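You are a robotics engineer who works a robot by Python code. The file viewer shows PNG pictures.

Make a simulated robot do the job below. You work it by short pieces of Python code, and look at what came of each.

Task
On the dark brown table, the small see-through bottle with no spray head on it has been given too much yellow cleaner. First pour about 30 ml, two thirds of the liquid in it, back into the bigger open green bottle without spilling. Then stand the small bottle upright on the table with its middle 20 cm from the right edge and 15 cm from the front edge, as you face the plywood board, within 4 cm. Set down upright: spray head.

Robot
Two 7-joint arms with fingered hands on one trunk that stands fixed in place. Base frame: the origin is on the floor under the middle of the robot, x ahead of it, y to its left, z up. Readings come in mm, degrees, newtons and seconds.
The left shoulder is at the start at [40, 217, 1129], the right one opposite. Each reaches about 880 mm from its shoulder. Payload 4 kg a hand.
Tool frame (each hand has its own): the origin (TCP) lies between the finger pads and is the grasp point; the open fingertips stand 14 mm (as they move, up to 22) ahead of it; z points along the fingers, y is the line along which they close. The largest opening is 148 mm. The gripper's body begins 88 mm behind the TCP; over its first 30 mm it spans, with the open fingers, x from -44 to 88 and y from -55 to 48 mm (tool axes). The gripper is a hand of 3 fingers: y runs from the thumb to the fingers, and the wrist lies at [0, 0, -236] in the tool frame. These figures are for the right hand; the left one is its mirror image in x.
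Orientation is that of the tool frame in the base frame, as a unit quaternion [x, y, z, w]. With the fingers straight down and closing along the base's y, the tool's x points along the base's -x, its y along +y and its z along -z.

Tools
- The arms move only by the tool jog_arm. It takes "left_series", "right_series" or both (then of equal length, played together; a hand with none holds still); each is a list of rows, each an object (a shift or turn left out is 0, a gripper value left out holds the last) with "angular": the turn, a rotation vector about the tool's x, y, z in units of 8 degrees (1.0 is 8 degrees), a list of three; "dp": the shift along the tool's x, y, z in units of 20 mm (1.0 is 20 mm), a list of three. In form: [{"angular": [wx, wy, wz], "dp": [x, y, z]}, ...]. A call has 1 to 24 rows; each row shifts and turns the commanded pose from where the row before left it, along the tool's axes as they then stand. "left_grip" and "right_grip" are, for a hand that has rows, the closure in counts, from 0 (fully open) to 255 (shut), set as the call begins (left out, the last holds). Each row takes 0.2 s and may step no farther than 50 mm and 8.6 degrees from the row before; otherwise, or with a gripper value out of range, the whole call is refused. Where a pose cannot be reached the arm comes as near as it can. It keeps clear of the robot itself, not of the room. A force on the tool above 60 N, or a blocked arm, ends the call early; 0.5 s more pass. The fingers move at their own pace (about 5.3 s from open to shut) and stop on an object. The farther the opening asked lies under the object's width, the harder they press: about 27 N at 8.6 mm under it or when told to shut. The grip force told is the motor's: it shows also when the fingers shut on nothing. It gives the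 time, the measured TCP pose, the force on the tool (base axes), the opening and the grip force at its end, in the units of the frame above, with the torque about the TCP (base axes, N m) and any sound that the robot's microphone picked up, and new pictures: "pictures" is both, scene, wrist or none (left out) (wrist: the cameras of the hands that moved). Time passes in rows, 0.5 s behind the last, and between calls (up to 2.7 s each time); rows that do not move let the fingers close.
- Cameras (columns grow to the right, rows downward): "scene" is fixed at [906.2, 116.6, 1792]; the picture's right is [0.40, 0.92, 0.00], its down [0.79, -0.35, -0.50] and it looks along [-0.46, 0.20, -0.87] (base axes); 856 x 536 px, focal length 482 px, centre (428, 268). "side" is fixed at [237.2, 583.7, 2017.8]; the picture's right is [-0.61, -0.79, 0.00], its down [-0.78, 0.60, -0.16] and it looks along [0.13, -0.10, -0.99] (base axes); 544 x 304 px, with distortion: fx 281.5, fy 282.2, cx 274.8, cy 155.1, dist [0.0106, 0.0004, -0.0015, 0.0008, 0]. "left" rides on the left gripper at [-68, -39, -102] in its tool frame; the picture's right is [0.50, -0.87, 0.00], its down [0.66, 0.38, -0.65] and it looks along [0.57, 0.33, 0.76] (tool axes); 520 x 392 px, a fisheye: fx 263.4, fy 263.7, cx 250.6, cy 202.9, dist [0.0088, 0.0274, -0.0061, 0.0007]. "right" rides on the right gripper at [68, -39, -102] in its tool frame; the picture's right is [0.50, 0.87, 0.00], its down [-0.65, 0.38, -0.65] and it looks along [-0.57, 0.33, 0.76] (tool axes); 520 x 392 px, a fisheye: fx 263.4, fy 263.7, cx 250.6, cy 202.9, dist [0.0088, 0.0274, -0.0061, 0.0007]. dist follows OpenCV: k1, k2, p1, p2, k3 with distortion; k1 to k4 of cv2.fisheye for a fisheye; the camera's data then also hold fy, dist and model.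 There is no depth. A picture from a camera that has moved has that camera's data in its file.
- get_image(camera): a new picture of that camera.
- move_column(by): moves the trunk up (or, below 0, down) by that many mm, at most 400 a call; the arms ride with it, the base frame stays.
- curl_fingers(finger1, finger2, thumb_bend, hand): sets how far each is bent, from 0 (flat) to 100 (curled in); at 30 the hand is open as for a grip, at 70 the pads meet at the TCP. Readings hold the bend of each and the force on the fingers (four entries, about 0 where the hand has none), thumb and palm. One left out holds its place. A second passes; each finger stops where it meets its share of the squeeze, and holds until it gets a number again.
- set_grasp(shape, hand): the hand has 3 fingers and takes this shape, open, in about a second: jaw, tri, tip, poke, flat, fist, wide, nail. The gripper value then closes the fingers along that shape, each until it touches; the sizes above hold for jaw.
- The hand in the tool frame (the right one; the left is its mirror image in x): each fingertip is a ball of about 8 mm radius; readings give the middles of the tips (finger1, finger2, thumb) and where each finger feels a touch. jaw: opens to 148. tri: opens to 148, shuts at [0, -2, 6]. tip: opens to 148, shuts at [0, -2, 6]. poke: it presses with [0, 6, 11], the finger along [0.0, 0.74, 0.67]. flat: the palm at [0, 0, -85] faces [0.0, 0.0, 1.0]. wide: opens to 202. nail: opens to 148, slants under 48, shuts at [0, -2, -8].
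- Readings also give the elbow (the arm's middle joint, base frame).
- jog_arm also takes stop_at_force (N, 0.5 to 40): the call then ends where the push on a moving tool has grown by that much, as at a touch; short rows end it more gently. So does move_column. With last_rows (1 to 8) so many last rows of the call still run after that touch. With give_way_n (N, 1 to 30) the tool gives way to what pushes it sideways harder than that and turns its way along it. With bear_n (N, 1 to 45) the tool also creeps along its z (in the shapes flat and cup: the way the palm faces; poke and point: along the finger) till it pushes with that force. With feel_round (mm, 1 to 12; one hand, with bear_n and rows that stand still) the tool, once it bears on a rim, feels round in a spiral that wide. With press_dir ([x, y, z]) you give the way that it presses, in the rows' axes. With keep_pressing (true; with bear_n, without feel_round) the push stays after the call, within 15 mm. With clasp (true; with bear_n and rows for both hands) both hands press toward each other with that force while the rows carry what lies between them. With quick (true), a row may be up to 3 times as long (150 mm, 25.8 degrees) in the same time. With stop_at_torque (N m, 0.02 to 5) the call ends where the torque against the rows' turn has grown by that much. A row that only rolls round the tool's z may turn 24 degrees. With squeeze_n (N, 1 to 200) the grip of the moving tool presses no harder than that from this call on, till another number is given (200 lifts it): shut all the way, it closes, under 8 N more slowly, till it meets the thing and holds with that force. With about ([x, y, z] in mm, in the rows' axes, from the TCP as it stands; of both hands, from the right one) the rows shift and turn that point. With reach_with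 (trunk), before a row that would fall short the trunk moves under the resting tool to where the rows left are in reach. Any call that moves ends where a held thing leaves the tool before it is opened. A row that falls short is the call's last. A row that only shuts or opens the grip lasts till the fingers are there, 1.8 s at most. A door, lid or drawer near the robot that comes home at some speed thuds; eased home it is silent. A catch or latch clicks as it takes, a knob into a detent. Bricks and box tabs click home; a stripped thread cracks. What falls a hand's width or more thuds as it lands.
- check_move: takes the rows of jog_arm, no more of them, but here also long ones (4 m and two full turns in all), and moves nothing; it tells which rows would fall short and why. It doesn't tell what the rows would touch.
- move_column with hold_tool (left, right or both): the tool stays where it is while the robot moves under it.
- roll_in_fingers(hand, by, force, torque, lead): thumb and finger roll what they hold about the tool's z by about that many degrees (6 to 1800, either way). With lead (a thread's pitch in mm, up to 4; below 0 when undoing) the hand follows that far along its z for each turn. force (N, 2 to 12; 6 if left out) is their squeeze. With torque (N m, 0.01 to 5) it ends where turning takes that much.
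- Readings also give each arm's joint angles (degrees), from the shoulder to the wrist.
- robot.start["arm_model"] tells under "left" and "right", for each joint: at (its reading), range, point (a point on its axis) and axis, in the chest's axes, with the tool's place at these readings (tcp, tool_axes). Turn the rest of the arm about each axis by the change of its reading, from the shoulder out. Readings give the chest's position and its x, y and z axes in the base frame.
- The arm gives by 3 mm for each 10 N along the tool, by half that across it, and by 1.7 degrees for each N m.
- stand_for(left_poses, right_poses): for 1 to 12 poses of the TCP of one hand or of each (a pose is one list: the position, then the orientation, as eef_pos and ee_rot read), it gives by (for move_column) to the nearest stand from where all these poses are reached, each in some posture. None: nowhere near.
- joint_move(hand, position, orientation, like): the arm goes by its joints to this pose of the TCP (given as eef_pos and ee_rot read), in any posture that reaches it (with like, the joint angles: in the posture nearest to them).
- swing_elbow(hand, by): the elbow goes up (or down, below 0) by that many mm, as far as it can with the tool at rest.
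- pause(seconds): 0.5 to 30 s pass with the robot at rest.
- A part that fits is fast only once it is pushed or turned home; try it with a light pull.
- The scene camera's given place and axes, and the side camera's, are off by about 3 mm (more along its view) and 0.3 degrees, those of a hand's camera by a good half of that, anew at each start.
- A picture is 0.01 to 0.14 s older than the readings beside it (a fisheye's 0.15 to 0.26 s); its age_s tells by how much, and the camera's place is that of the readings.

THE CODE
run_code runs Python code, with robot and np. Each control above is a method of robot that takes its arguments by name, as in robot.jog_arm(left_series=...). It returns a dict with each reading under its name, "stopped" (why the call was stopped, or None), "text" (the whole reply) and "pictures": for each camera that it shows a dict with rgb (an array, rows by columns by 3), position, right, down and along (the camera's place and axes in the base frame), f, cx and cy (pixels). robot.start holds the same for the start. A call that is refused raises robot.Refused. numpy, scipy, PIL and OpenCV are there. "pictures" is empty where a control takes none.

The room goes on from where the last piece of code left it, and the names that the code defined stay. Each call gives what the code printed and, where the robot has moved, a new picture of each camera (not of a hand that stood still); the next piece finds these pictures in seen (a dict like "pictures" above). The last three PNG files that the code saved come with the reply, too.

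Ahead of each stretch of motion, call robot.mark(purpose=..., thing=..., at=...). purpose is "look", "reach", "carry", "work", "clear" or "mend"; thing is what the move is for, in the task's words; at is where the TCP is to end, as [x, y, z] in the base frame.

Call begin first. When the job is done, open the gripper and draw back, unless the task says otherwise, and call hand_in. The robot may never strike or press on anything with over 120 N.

Request:
begin()

```text
The code runs in /workdir/runs/start0.
clock: 0.0
left_eef_pos: [164.7, 588.4, 1146.2]
left_ee_rot: [0.0, 1.0, -0.002, -0.001]
left_force: [-0.2, -1.0, 0.6]
left_torque: [-0.01, 0.0, 0.02]
left_gripper_width: 147.9
left_gripper_force: 0.1
left_shape: jaw
left_bend: [30.0, 30.0, 30.0]
left_finger forces: [0.1, 0.0, 0.1, 0.1, 0.0, 0.0]
left_fingertips: [[-70.7, 41.3, 5.4], [71.5, 40.9, 5.9], [-0.4, -82.6, 6.3]]
left_joint angles: [121.8, 19.8, 60.1, 99.9, 13.3, 125.1, 95.4]
left_elbow: [315.0, 365.1, 1319.1]
right_eef_pos: [453.1, 11.9, 1143.0]
right_ee_rot: [0.001, 1.0, 0.002, -0.002]
right_force: [-0.3, -0.5, 0.2]
right_torque: [0.01, 0.0, 0.02]
right_gripper_width: 147.8
right_gripper_force: 0.0
right_shape: jaw
right_bend: [30.0, 30.0, 30.0]
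right_finger forces: [0.0, 0.0, 0.0, 0.0, 0.1, 0.0]
right_fingertips: [[70.7, 40.5, 5.5], [-71.2, 41.2, 6.1], [0.6, -82.6, 6.1]]
right_joint angles: [118.2, 9.0, -84.1, 81.2, -110.4, 129.8, 120.1]
right_elbow: [359.4, -243.5, 1306.0]
trunk travel left (down, up): [-299.0, 206.0]
chest position: [3.9, 2.7, 1129.2]
chest axes: [[1.0, 0.0004, -0.004], [-0.0004, 1.0, -0.0017], [0.004, 0.0017, 1.0]]
at 0 s; pictures: scene, right, left, side
```

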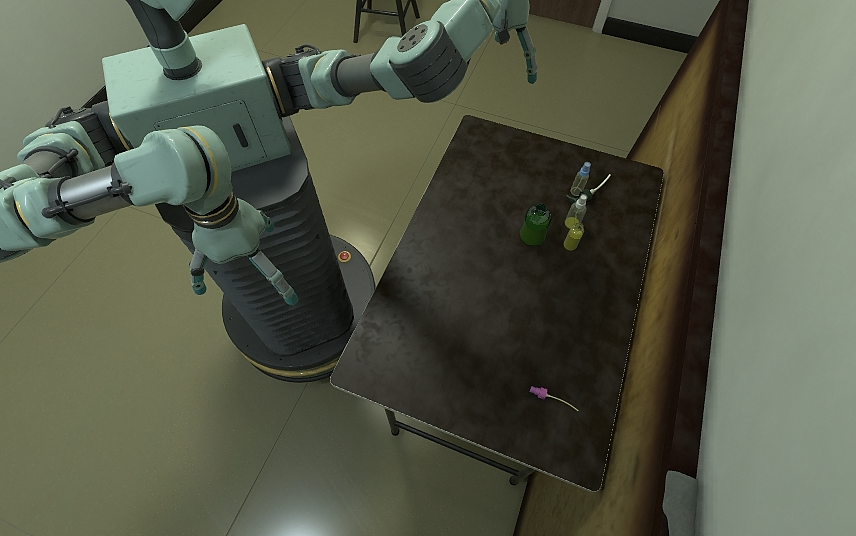

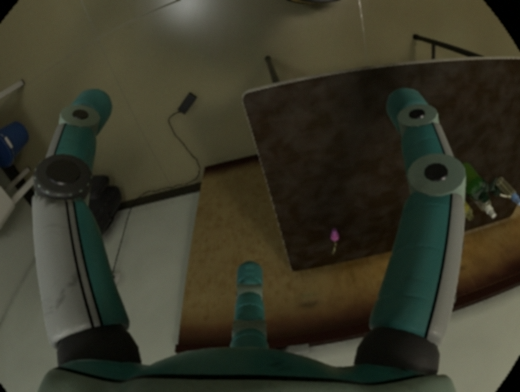

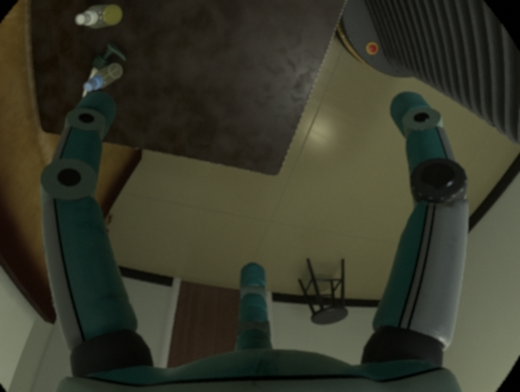

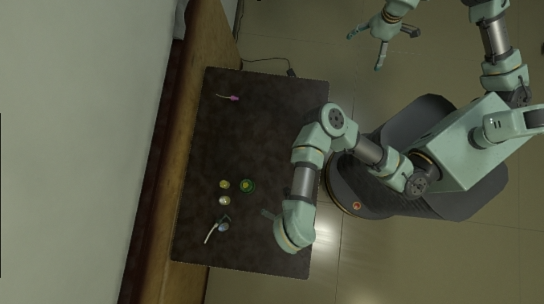

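```python
from PIL import Image
import cv2, json
S=robot.start
print(S.keys())
for k,p in S['pictures'].items():
    print(k,{a:(b if a!='rgb' else b.shape) for a,b in p.items()})
print(S['arm_model'])
def crop(p,box,s,name):
    im=Image.fromarray(p['rgb'] if isinstance(p,dict) else p).crop(box)
    im=im.resize((im.width*s,im.height*s),Image.BICUBIC); im.save(name)
crop(S['pictures']['scene'],(500,145,630,265),8,'a.png')
crop(S['pictures']['side'],(190,165,270,255),10,'b.png')
crop(S['pictures']['scene'],(510,365,600,425),10,'c.png')
```

```text
dict_keys(['stopped', 'text', 'clock', 'left_eef_pos', 'left_ee_rot', 'left_force', 'left_torque', 'left_gripper_width', 'left_gripper_force', 'left_shape', 'left_bend', 'left_finger forces', 'left_fingertips', 'left_joint angles', 'left_elbow', 'right_eef_pos', 'right_ee_rot', 'right_force', 'right_torque', 'right_gripper_width', 'right_gripper_force', 'right_shape', 'right_bend', 'right_finger forces', 'right_fingertips', 'right_joint angles', 'right_elbow', 'trunk travel left (down, up)', 'chest position', 'chest axes', 'pictures', 'arm_model'])
scene {'position': array([ 906.2,  116.6, 1792. ]), 'right': array([0.4018, 0.9157, 0.    ]), 'down': array([ 0.7936, -0.3482, -0.4989]), 'along': array([-0.4569,  0.2005, -0.8666]), 'f': 482.2, 'cx': 428.0, 'cy': 268.0, 'age_s': 0.131, 'rgb': (536, 856, 3)}
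right {'position': array([ 385.8,  -27.1, 1245.7]), 'right': array([-0.4997,  0.8662,  0.0016]), 'down': array([0.6569, 0.3778, 0.6524]), 'along': array([ 0.5644,  0.3272, -0.7579]), 'f': 263.4, 'cx': 250.6, 'cy': 202.9, 'fy': 263.7, 'dist': array([ 0.0088,  0.0274, -0.0061,  0.0007]), 'model': 'fisheye', 'age_s': 0.228, 'rgb': (392, 520, 3)}
left {'position': array([ 231. ,  549. , 1247.5]), 'right': array([-0.4997, -0.8662,  0.0016]), 'down': array([-0.6549,  0.3789,  0.6539]), 'along': array([-0.5669,  0.3257, -0.7566]), 'f': 263.4, 'cx': 250.6, 'cy': 202.9, 'fy': 263.7, 'dist': array([ 0.0088,  0.0274, -0.0061,  0.0007]), 'model': 'fisheye', 'age_s': 0.255, 'rgb': (392, 520, 3)}
side {'position': array([ 237.2,  583.7, 2017.8]), 'right': array([-0.608 , -0.7939,  0.    ]), 'down': array([-0.7834,  0.6   , -0.1621]), 'along': array([ 0.1287, -0.0985, -0.9868]), 'f': 281.5, 'cx': 274.8, 'cy': 155.1, 'fy': 282.2, 'dist': array([ 0.0106,  0.0004, -0.0015,  0.0008,  0.    ]), 'model': 'radial', 'age_s': 0.121, 'rgb': (304, 544, 3)}
{'left': {'at': [121.84, 19.83, 60.11, 99.86, 13.32, 125.07, 95.4], 'range': [[-66.0, 170.0], [-23.0, 147.0], [-147.0, 147.0], [2.0, 144.0], [-164.0, 164.0], [-164.0, 164.0], [-172.0, 172.0]], 'point': [[35.5, 144.5, 1.2], [35.5, 214.6, 1.3], [122.9, 251.7, 56.1], [311.2, 362.7, 192.0], [275.1, 443.1, 224.0], [153.6, 583.9, 257.6], [154.0, 584.0, 202.6]], 'axis': [[0.0, -1.0, -0.0017], [-0.5309, -0.0015, 0.8474], [-0.7972, -0.3383, -0.5001], [-0.3171, -0.4702, 0.8236], [0.6427, -0.7451, -0.178], [-0.0849, -0.8633, 0.4975], [-0.0069, -0.0024, 1.0]], 'slides': [False, False, False, False, False, False, False], 'tcp': [155.3, 584.5, 22.0], 'tool_axes': [[-1.0, 0.0, -0.0069], [0.0, 1.0, 0.0024], [0.0069, 0.0024, -1.0]]}, 'right': {'at': [118.16, 9.0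, -84.12, 81.23, -110.37, 129.79, 120.11], 'range': [[-66.0, 170.0], [-23.0, 147.0], [-147.0, 147.0], [2.0, 144.0], [-164.0, 164.0], [-164.0, 164.0], [-172.0, 172.0]], 'point': [[35.5, -148.3, 0.7], [35.5, -218.5, 0.6], [130.7, -235.7, 52.0], [355.5, -246.4, 177.0], [400.5, -171.4, 211.1], [442.0, 7.4, 255.5], [442.3, 7.6, 200.5]], 'axis': [[0.0, -1.0, -0.0017], [0.4754, 0.0015, -0.8798], [0.8689, -0.1573, 0.4693], [-0.487, -0.1026, 0.8674], [0.2197, 0.9468, 0.2353], [-0.4296, 0.7522, -0.4997], [0.0066, 0.0044, -1.0]], 'slides': [False, False, False, False, False, False, False], 'tcp': [443.5, 8.4, 19.8], 'tool_axes': [[-1.0, 0.002, -0.0066], [0.0019, 1.0, 0.0044], [0.0066, 0.0044, -1.0]]}}
at 0 s; pictures: a.png, b.png, c.png
```

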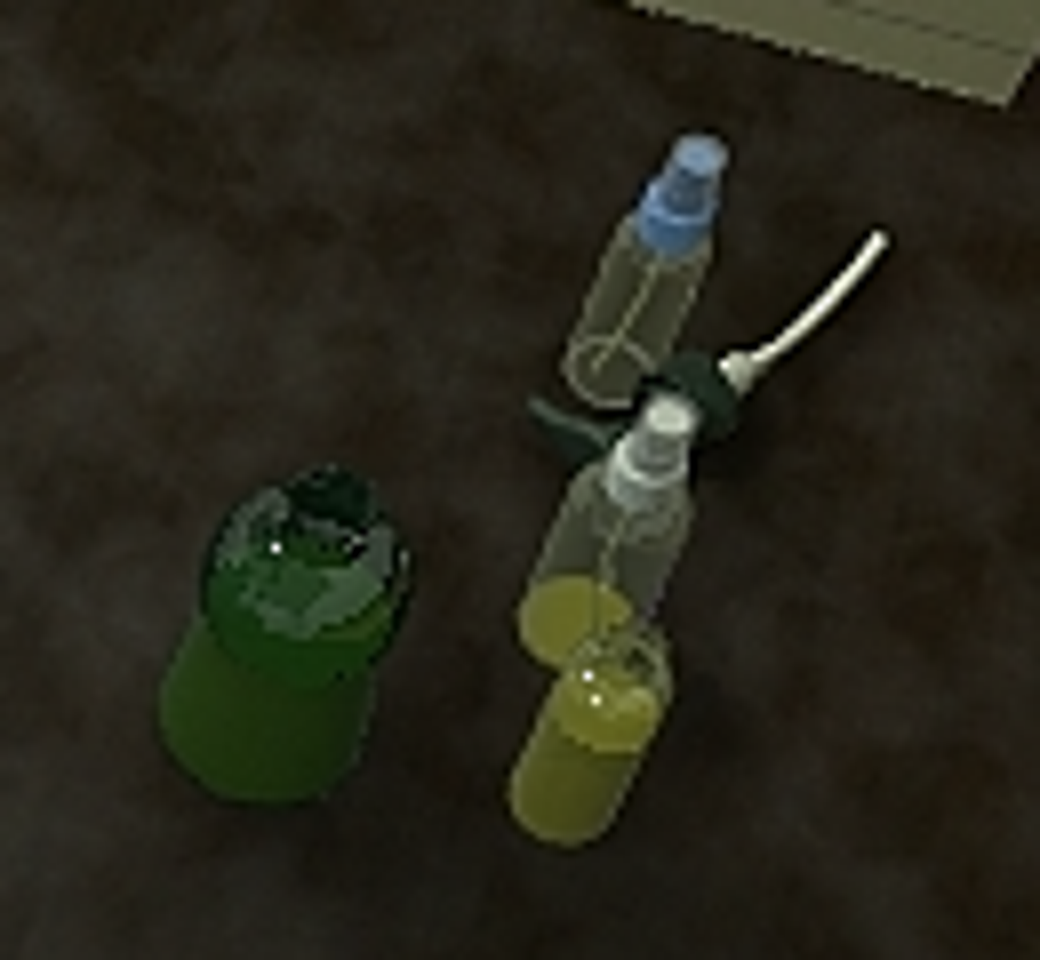

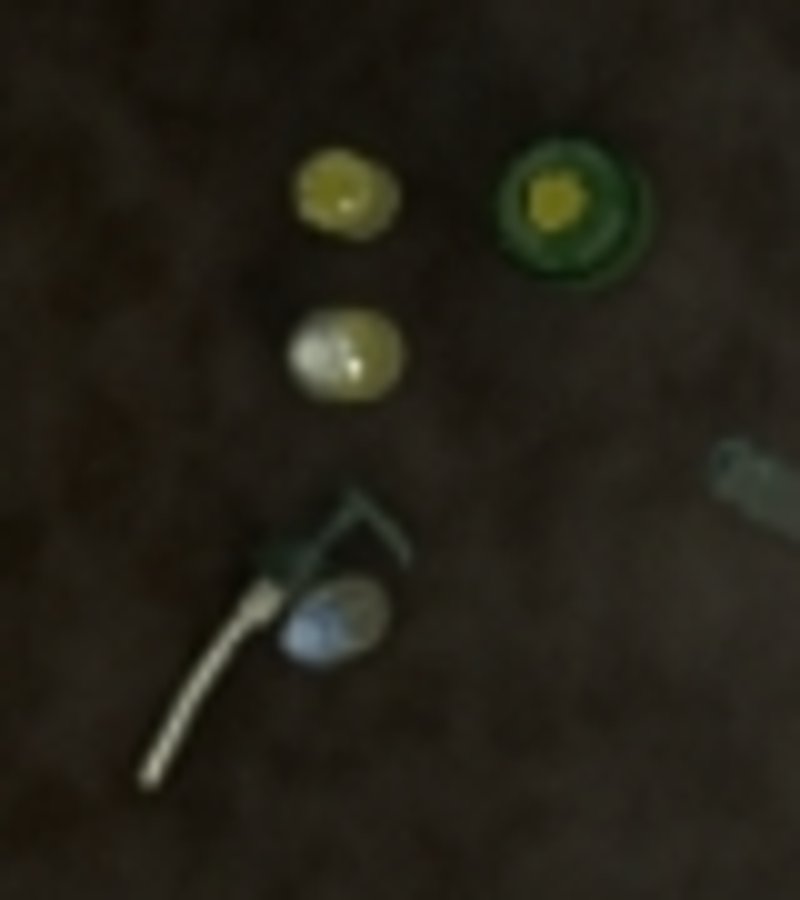

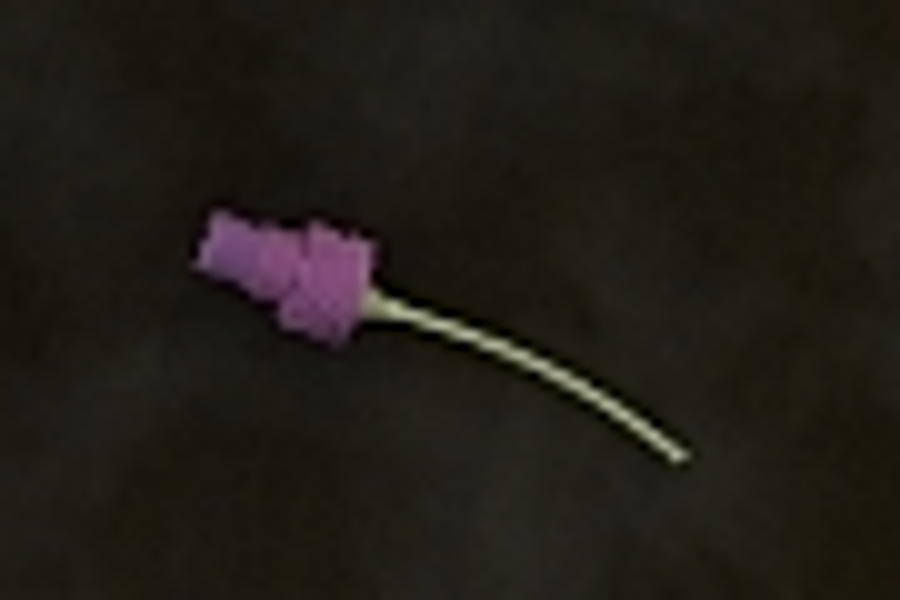

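```python
from scipy.spatial.transform import Rotation as Rot
def ray(p,uv):
    uv=np.array(uv,float).reshape(-1,1,2)
    K=np.array([[p['f'],0,p['cx']],[0,p.get('fy',p['f']),p['cy']],[0,0,1]])
    m=p.get('model')
    if m=='fisheye': n=cv2.fisheye.undistortPoints(uv,K,np.array(p['dist']))
    elif m=='radial': n=cv2.undistortPoints(uv,K,np.array(p['dist']))
    else: n=cv2.undistortPoints(uv,K,None)
    n=n.reshape(-1,2)
    d=n[:,:1]*p['right']+n[:,1:]*p['down']+p['along']
    d/=np.linalg.norm(d,axis=1,keepdims=True)
    return d.squeeze()
def proj(p,X):
    X=np.array(X,float).reshape(-1,3)-p['position']
    c=np.stack([X@p['right'],X@p['down'],X@p['along']],1)
    m=p.get('model'); fx=p['f']; fy=p.get('fy',fx)
    if m=='fisheye':
        r=np.hypot(c[:,0],c[:,1])+1e-12; th=np.arctan2(r,c[:,2]); k=p['dist']
        td=th*(1+k[0]*th**2+k[1]*th**4+k[2]*th**6+k[3]*th**8)
        x=c[:,0]/r*td; y=c[:,1]/r*td
    else:
        x=c[:,0]/c[:,2]; y=c[:,1]/c[:,2]
        if m=='radial':
            k1,k2,p1,p2,k3=p['dist']; r2=x*x+y*y; s=1+k1*r2+k2*r2**2+k3*r2**3
            x,y=x*s+2*p1*x*y+p2*(r2+2*x*x), y*s+p1*(r2+2*y*y)+2*p2*x*y
    return np.stack([fx*x+p['cx'],fy*y+p['cy']],1).squeeze()
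def tri(obs):
    A=np.zeros((3,3));b=np.zeros(3)
    for p,uv in obs:
        d=ray(p,uv);M=np.eye(3)-np.outer(d,d);A+=M;b+=M@p['position']
    X=np.linalg.solve(A,b)
    return X,[np.round(proj(p,X)-uv,1) for p,uv in obs]
def onz(p,uv,z):
    d=ray(p,uv); d=np.atleast_2d(d)
    return (p['position']+d*((z-p['position'][2])/d[:,2:3])).squeeze()
def avg(cam,n=12):
    ims=[]
    for i in range(n):
        r=robot.get_image(camera=cam); p=r['pictures'][cam]; ims.append(p['rgb'].astype(float))
    p=dict(p); p['f32']=np.mean(ims,0); p['rgb']=np.clip(p['f32']+.5,0,255).astype(np.uint8); return p
P0={c:avg(c) for c in ['scene','side','left','right']}
def crop(p,box,s,name,g=1.0,gain=1.0,pts=None,ret=False):
    a=p.get('f32',p['rgb']).astype(np.float32)[box[1]:box[3],box[0]:box[2]]
    a=cv2.resize(a,None,fx=s,fy=s,interpolation=cv2.INTER_CUBIC)
    a=(255*np.clip(a*gain/255,0,1)**g).astype(np.uint8).copy()
    if pts is not None:
        for q in np.array(pts).reshape(-1,2):
            cv2.circle(a,(int(round((q[0]-box[0]+.5)*s-.5)),int(round((q[1]-box[1]+.5)*s-.5))),1,(255,0,0),-1)
    if ret: return a
    Image.fromarray(a).save(name)
crop(P0['scene'],(505,185,605,260),12,'a.png',0.6)
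crop(P0['left'],(55,0,145,100),10,'b.png',0.7)
crop(P0['right'],(440,150,520,235),11,'c.png',0.6)
print(robot.get_image(camera='side')['text'])
```

```text
taken
at 0 s; pictures: a.png, b.png, c.png
```

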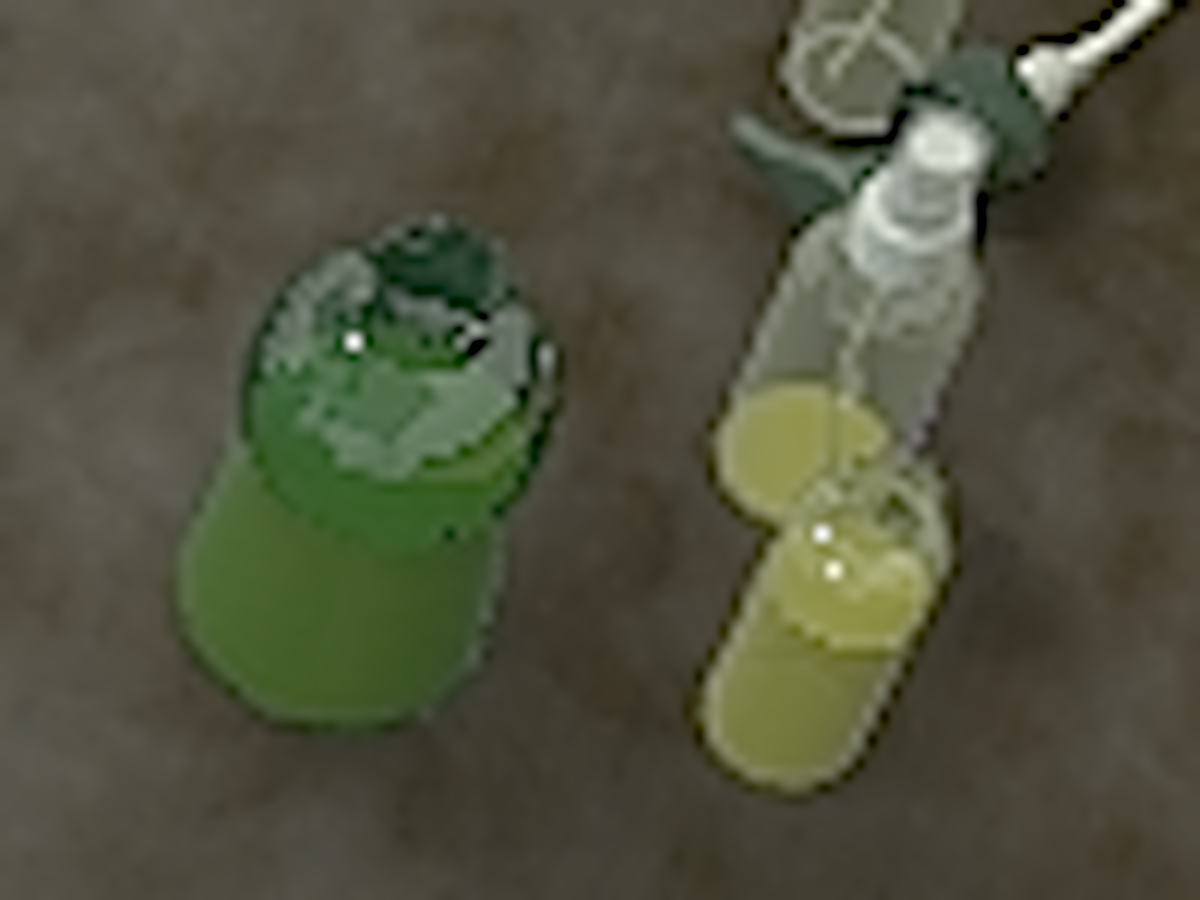

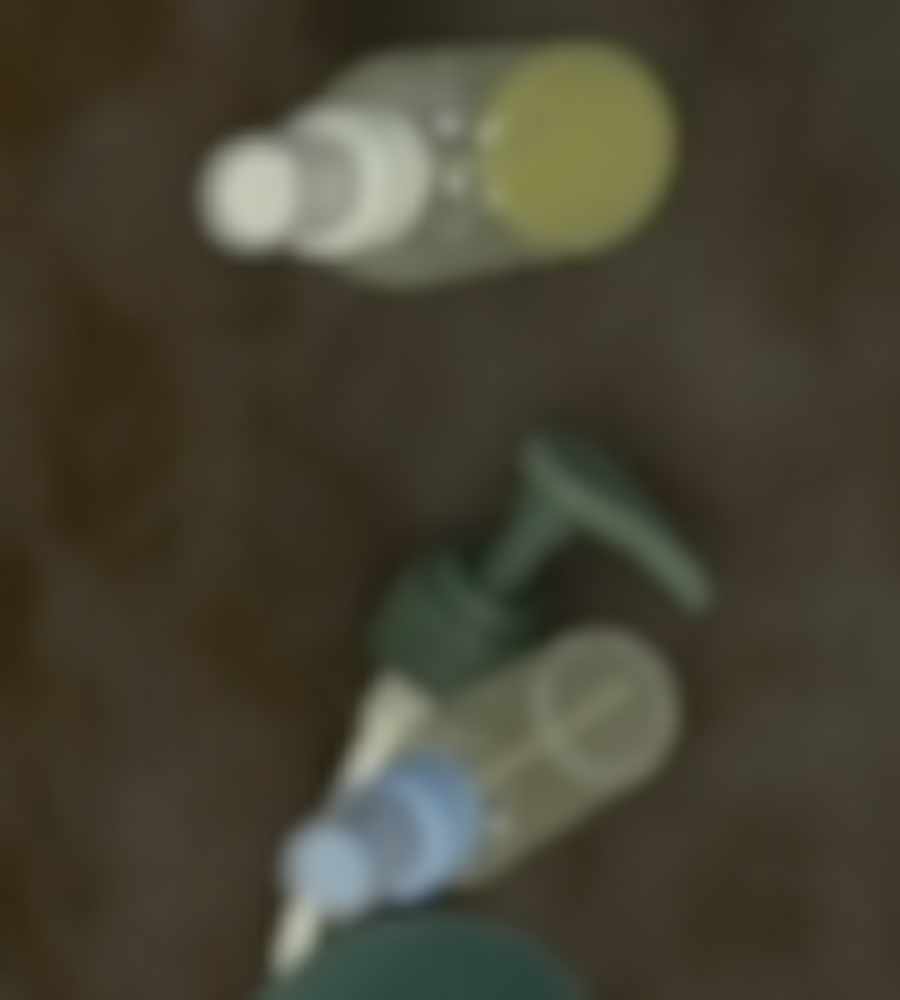

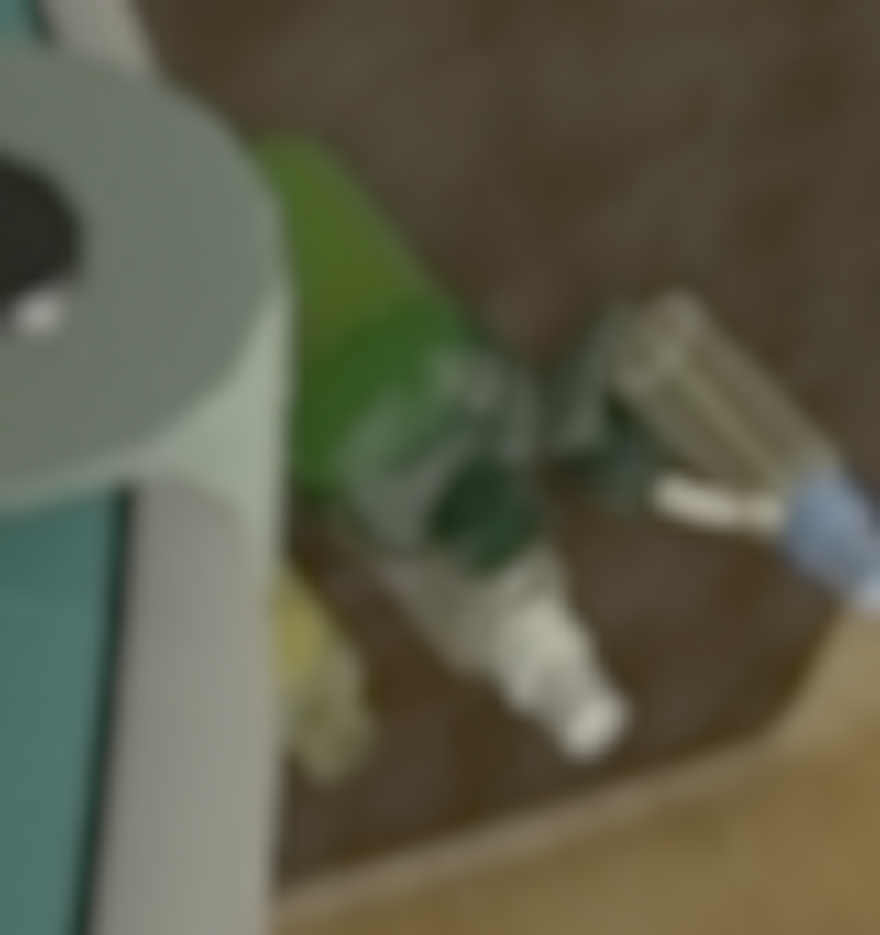

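```python
def cp(box,s,x,y): return np.array([box[0]+(x+.5)/s-.5,box[1]+(y+.5)/s-.5])
sc,sd,L,R=P0['scene'],P0['side'],P0['left'],P0['right']
for off in (0,.5):
  print('off',off)
  def T(n,obs): 
    X,e=tri([(p,np.array(u)+off) for p,u in obs]); print(n,X.round(1),e); return X
  T('white top',[(sc,cp((505,185),12,942,148)),(L,cp((55,0),10,252,192)),(R,cp((440,150),11,592,722))])
  T('blue top',[(sc,cp((500,145),8,700,153)),(L,cp((55,0),10,328,870))])
  T('blue base',[(sc,cp((500,145),8,610,371)),(L,cp((55,0),10,605,705))])
  T('white liq',[(sc,cp((505,185),12,805,452)),(L,cp((55,0),10,578,148))])
  T('tube end',[(sc,cp((500,145),8,880,238)),(sd,cp((190,165),10,150,780))])
  T('pink',[(sc,(539,392.5)),(sd,(234,98)),(R,(334,235))])
  T('FR',[(sc,(329,383)),(sd,(330,81)),(R,(242,92))])
  T('BR',[(sc,(601,493)),(sd,(204,66)),(R,(293,270))])
  T('FL',[(sc,(465,114)),(sd,(309,279)),(L,(278,175))])
  T('BL',[(sc,(665,168)),(sd,(170,260)),(L,(41,131))])
  T('green top',[(sc,cp((505,185),12,440,265)),(sd,cp((190,165),10,555,202)),(R,cp((440,150),11,490,525))])
  T('small top',[(sc,cp((505,185),12,890,500)),(sd,cp((190,165),10,330,188)),(R,cp((440,150),11,335,750))])
crop(sc,(300,90,700,520),3,'a.png',0.6)
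crop(sd,(150,50,350,300),5,'b.png',0.6)
crop(R,(0,0,520,392),2,'c.png',0.6)
```

```text
off 0
white top [377.6 759.4 856.5] [array([-1.5, -1. ]), array([-0.3,  2.2]), array([-1.7,  1.1])]
blue top [291.4 830.5 850.4] [array([-0.9,  0.6]), array([-1.2,  0.9])]
blue base [291.9 829.4 741.9] [array([-1. ,  0.5]), array([-1.3,  0.7])]
white liq [380.  758.9 747.2] [array([-1.1,  0.4]), array([-1.5,  0.7])]
tube end [286.1 934.9 758.3] [array([-2. , -0.1]), array([-1.3,  0. ])]
pink [736.3 448.8 756.7] [array([-1.8, -1.3]), array([-1. , -0.1]), array([-0.6, -0.2])]
FR [528.2  35.  739.8] [array([-3.3, -0.6]), array([-1.2,  0.9]), array([-0.7,  1.3])]
BR [958.9 467.  736. ] [array([-1.4, -1. ]), array([-0.5,  0.7]), array([-1.1,  0.7])]
FL [-103.7  671.6  746.4] [array([-3.6, -0.2]), array([-1.9, -0.4]), array([-1.5,  1.2])]
BL [ 320.6 1100.8  744.1] [array([-3.1,  0. ]), array([-2. , -0.2]), array([0.1, 0.3])]
green top [365.5 644.4 859.4] [array([-2.7,  0.1]), array([-1. ,  0.6]), array([-0.4,  1. ])]
small top [433.2 717.  831.8] [array([-2.3, -1.7]), array([-1.3,  0.1]), array([-1.3,  0. ])]
off 0.5
white top [377.7 760.3 856.5] [array([-1.6, -1.6]), array([-1.2,  2. ]), array([-2.2,  0.7])]
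blue top [290.8 833.6 846.3] [array([-1. ,  0.6]), array([-1.3,  1. ])]
blue base [291.1 832.5 736.9] [array([-1.2,  0.6]), array([-1.5,  0.9])]
white liq [379.9 761.  743.3] [array([-1.3,  0.5]), array([-1.8,  0.8])]
tube end [284.5 937.2 753.6] [array([-2.7, -0.2]), array([-1.7, -0. ])]
pink [735.6 449.2 757.1] [array([-2.2, -2.2]), array([-1.5, -0.5]), array([-0.8, -0.7])]
FR [527.6  35.3 738.3] [array([-3.6, -1.2]), array([-1.8,  0.6]), array([-0.9,  0.5])]
BR [957.9 467.3 737. ] [array([-1.9, -2.1]), array([-1. ,  0.3]), array([-1.3,  0.3])]
FL [-106.7  672.5  742.9] [array([-4.3, -0.6]), array([-2.2, -0.4]), array([-1.9,  0.9])]
BL [ 319.3 1103.4  740.5] [array([-3.7, -0.2]), array([-2.5, -0.2]), array([0.3, 0.1])]
green top [364.9 645.  859.5] [array([-3.1, -0.7]), array([-1.6,  0.3]), array([-0.7,  0.5])]
small top [432.6 717.4 832.2] [array([-2.7, -2.5]), array([-1.8, -0.3]), array([-1.5, -0.4])]
at 0 s; pictures: a.png, b.png, c.png
```

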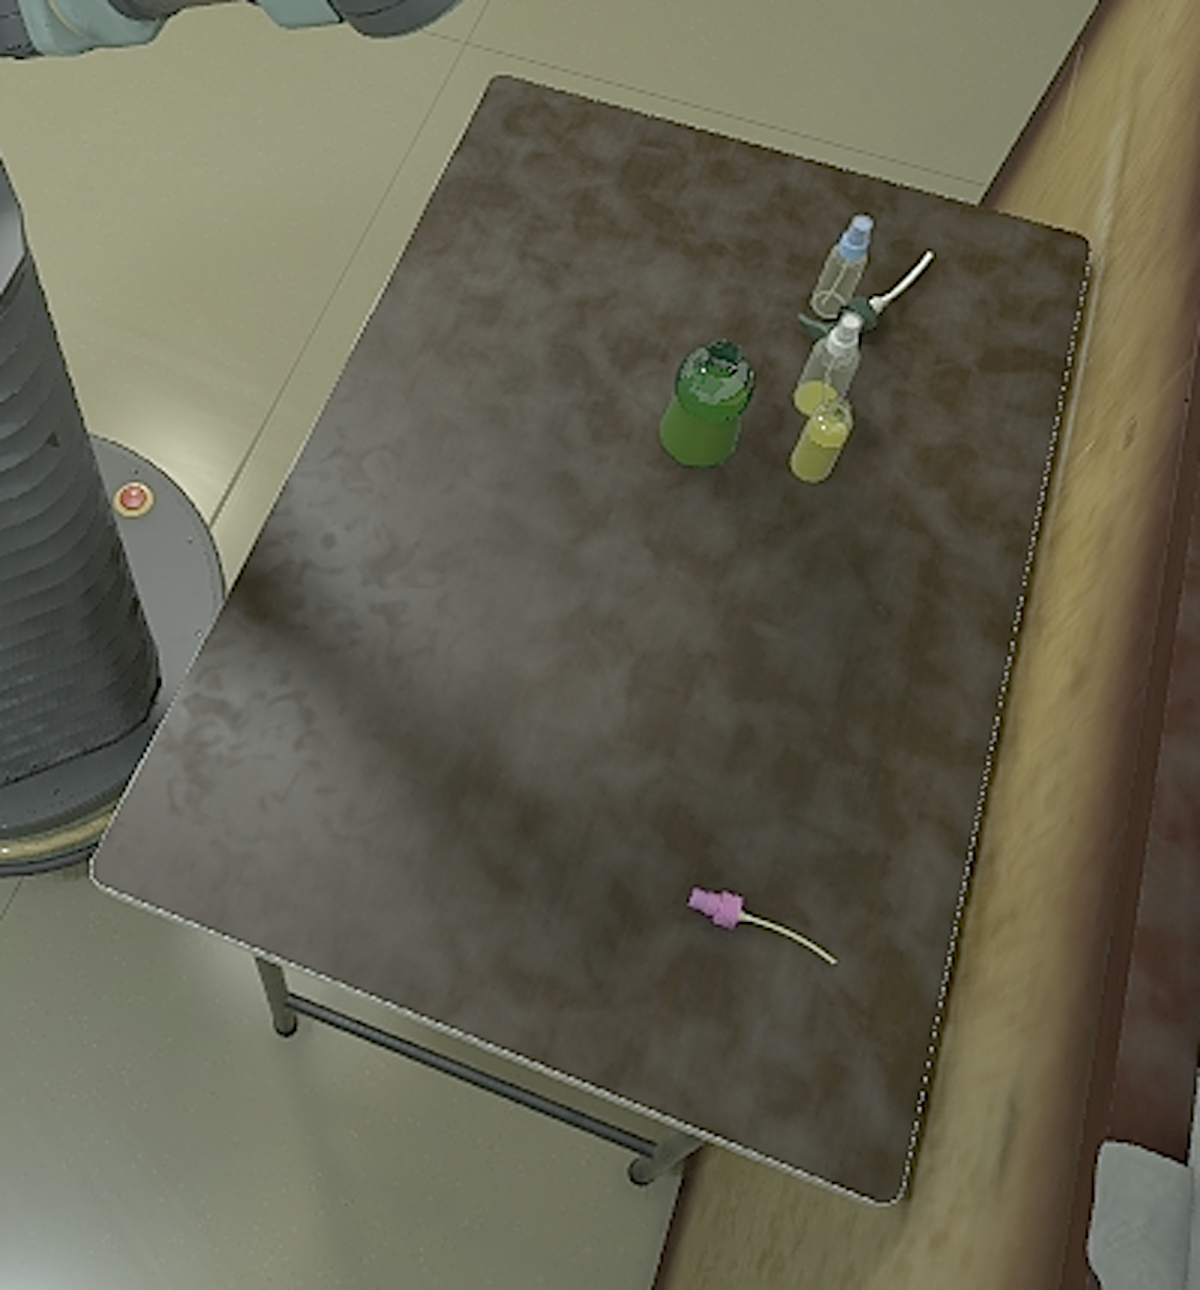

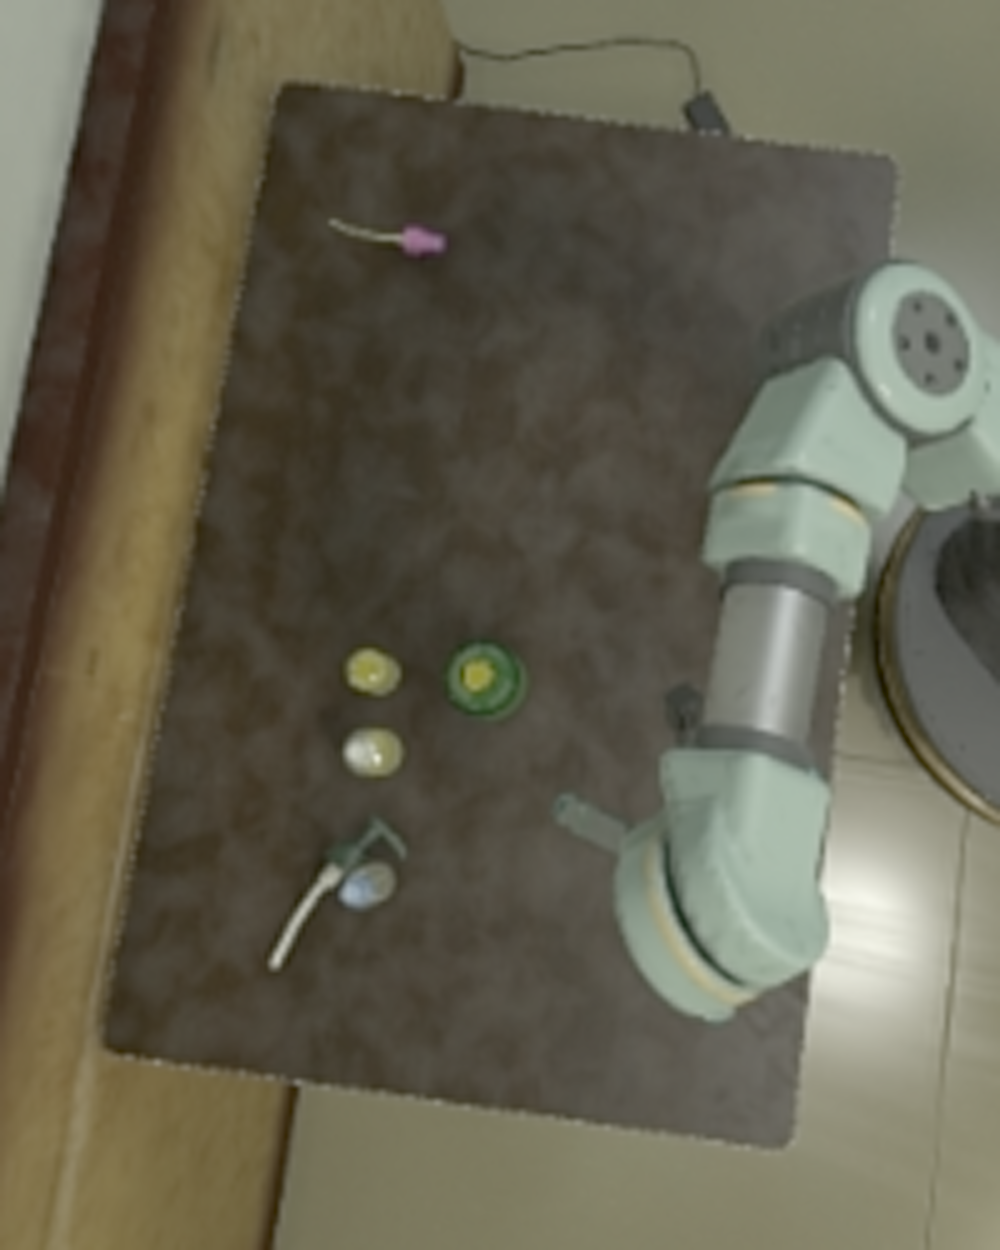

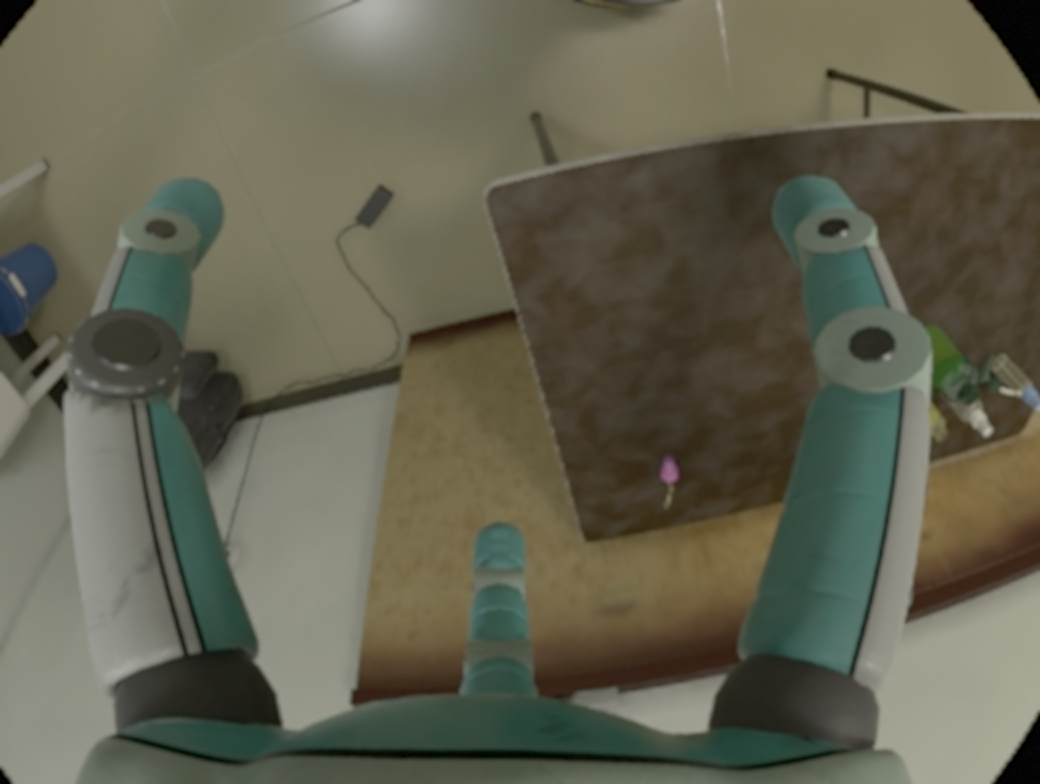

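```python
from scipy.optimize import least_squares
AM=S['arm_model']['left']
def fk(q,chest=None,axes=None):
    chest=np.array(S['chest position'] if chest is None else chest); A=np.array(S['chest axes'] if axes is None else axes).T
    Rm=np.eye(3);t=np.zeros(3);pts=[]
    for i in range(7):
        p=np.array(AM['point'][i]);a=np.array(AM['axis'][i]);a=a/np.linalg.norm(a)
        pts.append(Rm@p+t)
        r=Rot.from_rotvec(a*np.radians(q[i]-AM['at'][i])).as_matrix()
        t=Rm@(p-r@p)+t;Rm=Rm@r
    tcp=Rm@np.array(AM['tcp'])+t; Rt=Rm@np.array(AM['tool_axes']).T
    return A@tcp+chest,A@Rt,np.array(pts)@A.T+chest
rg=np.array(AM['range'])
def ik(p,Rt,q0,dz=0,w=0.02):
    ch=np.array(S['chest position'])+[0,0,dz]
    def f(q):
        a,b,_=fk(q,ch); return np.r_[a-p,300*Rot.from_matrix(b@Rt.T).as_rotvec(),w*(q-q0)]
    s=least_squares(f,np.clip(q0,rg[:,0]+1.01,rg[:,1]-1.01),bounds=(rg[:,0]+1,rg[:,1]-1))
    return s.x,np.linalg.norm(s.fun[:6]),fk(s.x,ch)[2]
def ori(psi,pitch):
    a,b=np.radians([psi,pitch])
    z=np.array([np.cos(a)*np.cos(b),np.sin(a)*np.cos(b),-np.sin(b)])
    y=np.array([-np.sin(a),np.cos(a),0]); x=np.cross(y,z)
    return np.stack([x,y,z],1)
print(ori(120,12).round(2))
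p0=np.array(S['left_eef_pos']);R0=Rot.from_quat(S['left_ee_rot']).as_matrix()
print(fk(S['left_joint angles'])[0],p0)
print('turn',np.degrees(Rot.from_matrix(ori(120,12)@R0.T).as_rotvec()))
from scipy.spatial.transform import Slerp
def simpath(keys,q,dz,n=6):
    for (pa,Ra),(pb,Rb) in zip(keys[:-1],keys[1:]):
        sl=Slerp([0,1],Rot.from_matrix([Ra,Rb]))
        for s in np.linspace(0,1,n+1)[1:]:
            q,e,pts=ik(pa+(pb-pa)*s,sl(s).as_matrix(),q,dz)
        print(pb.round(),q.round(),round(e,1),'elbow',pts[3].round(),'wrist',pts[5].round())
    return q
for dz in (-120,-180):
    print('dz',dz)
    Rg=ori(120,12);h=np.array([np.cos(np.radians(120)),np.sin(np.radians(120)),0])
    pg=np.array([433,717,778])+16*Rg[:,1]
    Rp=Rot.from_rotvec(-h*np.radians(90)).as_matrix()@Rg
    pp=np.array([365,644,856])-52*Rg[:,1]
    keys=[(p0+[0,0,dz],R0),(np.array([440,590,930]),ori(90,45)),(pg-70*Rg[:,2]+[0,0,20],Rg),(pg,Rg),(pg+[0,0,50],Rg),(pp,Rp),(pg+[0,0,80],Rg),(np.array([520,520,840]),ori(90,12)),(np.array([493,282,778]),ori(40,12))]
    simpath(keys,np.array(S['left_joint angles']),dz)
    print('mouth dir',-Rp[:,0])
print(robot.stand_for(left_poses=[list(p)+list(Rot.from_matrix(r).as_quat()) for p,r in keys[2:]])['text'])
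# finger joints
def toolcam(p,pos,Rt):
    q=dict(p);q['position']=Rt.T@(p['position']-pos)
    for k in('right','down','along'):q[k]=Rt.T@p[k]
    return q
Lt=toolcam(L,p0,R0);print(Lt['position'],Lt['right'],Lt['down'],Lt['along'])
print(proj(Lt,S['left_fingertips']))
for uv,o in (((421,117),-8),((438,180),-10),((408,350),-11)):
    d=ray(Lt,uv);print((Lt['position']+d*(o-Lt['position'][0])/d[0]).round(1))
crop(L,(0,0,520,392),2,'a.png',0.6,pts=proj(Lt,S['left_fingertips']))
tips=np.r_[np.array(S['left_fingertips'])@R0.T+p0,np.array(S['right_fingertips'])@Rot.from_quat(S['right_ee_rot']).as_matrix().T+S['right_eef_pos']]
crop(sc,(100,110,320,320),5,'b.png',0.7,pts=proj(sc,tips))
crop(sd,(240,0,440,270),4,'c.png',0.7,pts=proj(sd,tips))
```

```text
[[ 0.1  -0.87 -0.49]
 [-0.18 -0.5   0.85]
 [-0.98  0.   -0.21]]
[ 159.17453306  587.05824982 1149.54834657] [ 164.7  588.4 1146.2]
turn [ 79.68180035 -45.74260835  98.1499947 ]
dz -120
[440 590 930] [ 67.  10.  35. 120.  39. 163. 171.] 117.6 elbow [377. 300. 894.] wrist [ 331.  424. 1140.]
[453. 650. 813.] [ 47.  18.  22. 130.  31. 163. 171.] 312.9 elbow [310. 342. 796.] wrist [ 327.  377. 1073.]
[419. 709. 778.] [ 44.  22.  33. 131.  42. 163. 171.] 326.4 elbow [291. 368. 790.] wrist [ 291.  426. 1063.]
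[419. 709. 828.] [ 47.  24.  29. 129.  39. 163. 171.] 305.2 elbow [298. 378. 806.] wrist [ 303.  419. 1083.]
[410. 670. 856.] [169.  77. 146. 122. 133. 143.  84.] 192.8 elbow [  77.  577. 1071.] wrist [250. 490. 870.]
[419. 709. 858.] [169.  70. 146. 118. 163. 124.  16.] 222.2 elbow [  84.  567. 1110.] wrist [263. 520. 901.]
[520 520 840] [169.  81. 146. 136. 128. 126.   3.] 263.1 elbow [  71.  581. 1044.] wrist [218. 422. 867.]
[493 282 778] [169. 146. 146. 139.  91.  96. -47.] 132.0 elbow [  4. 408. 699.] wrist [188. 206. 760.]
mouth dir [-9.51056516e-01 -3.09016994e-01  1.60664392e-16]
dz -180
[440 590 930] [ 73.  12.  30. 115.  35. 163. 171.] 105.9 elbow [386. 306. 873.] wrist [ 340.  419. 1124.]
[453. 650. 813.] [ 51.  21.  17. 127.  28. 163. 171.] 288.3 elbow [320. 354. 758.] wrist [ 340.  369. 1037.]
[419. 709. 778.] [ 48.  24.  28. 129.  38. 163. 171.] 301.2 elbow [300. 380. 750.] wrist [ 305.  418. 1027.]
[419. 709. 828.] [ 51.  26.  23. 126.  36. 163. 171.] 282.1 elbow [308. 390. 769.] wrist [ 316.  413. 1048.]
[410. 670. 856.] [169.  59. 146. 125. 163. 123. 104.] 187.8 elbow [  97.  539. 1116.] wrist [262. 496. 895.]
[419. 709. 858.] [169.  64. 146. 119. 163. 126.  14.] 223.4 elbow [  91.  554. 1085.] wrist [266. 517. 870.]
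[520 520 840] [129.  17. 146. 138. 163. 101.  85.] 231.3 elbow [ 324.  337. 1146.] wrist [268. 397. 879.]
[493 282 778] [109. -22. 146. 143. 163. 105. 108.] 115.4 elbow [ 374.   96. 1037.] wrist [284. 272. 839.]
mouth dir [-9.51056516e-01 -3.09016994e-01  1.60664392e-16]
by: -200.0
[ -66.09742601  -39.80514797 -101.27398713] [ 0.49969874 -0.86619747  0.00286419] [ 0.656208    0.376284   -0.65409926] [0.56538698 0.32872605 0.75642343]
[[ 95.93008486 112.28868249]
 [249.4307333  273.15823524]
 [401.77536187 109.43467966]]
[ -8.  -80.8 -16.7]
[-10.  -67.1 -51. ]
[-11.  -42.3 -89.8]
at 0 s; pictures: scene, side, a.png, b.png, c.png
```

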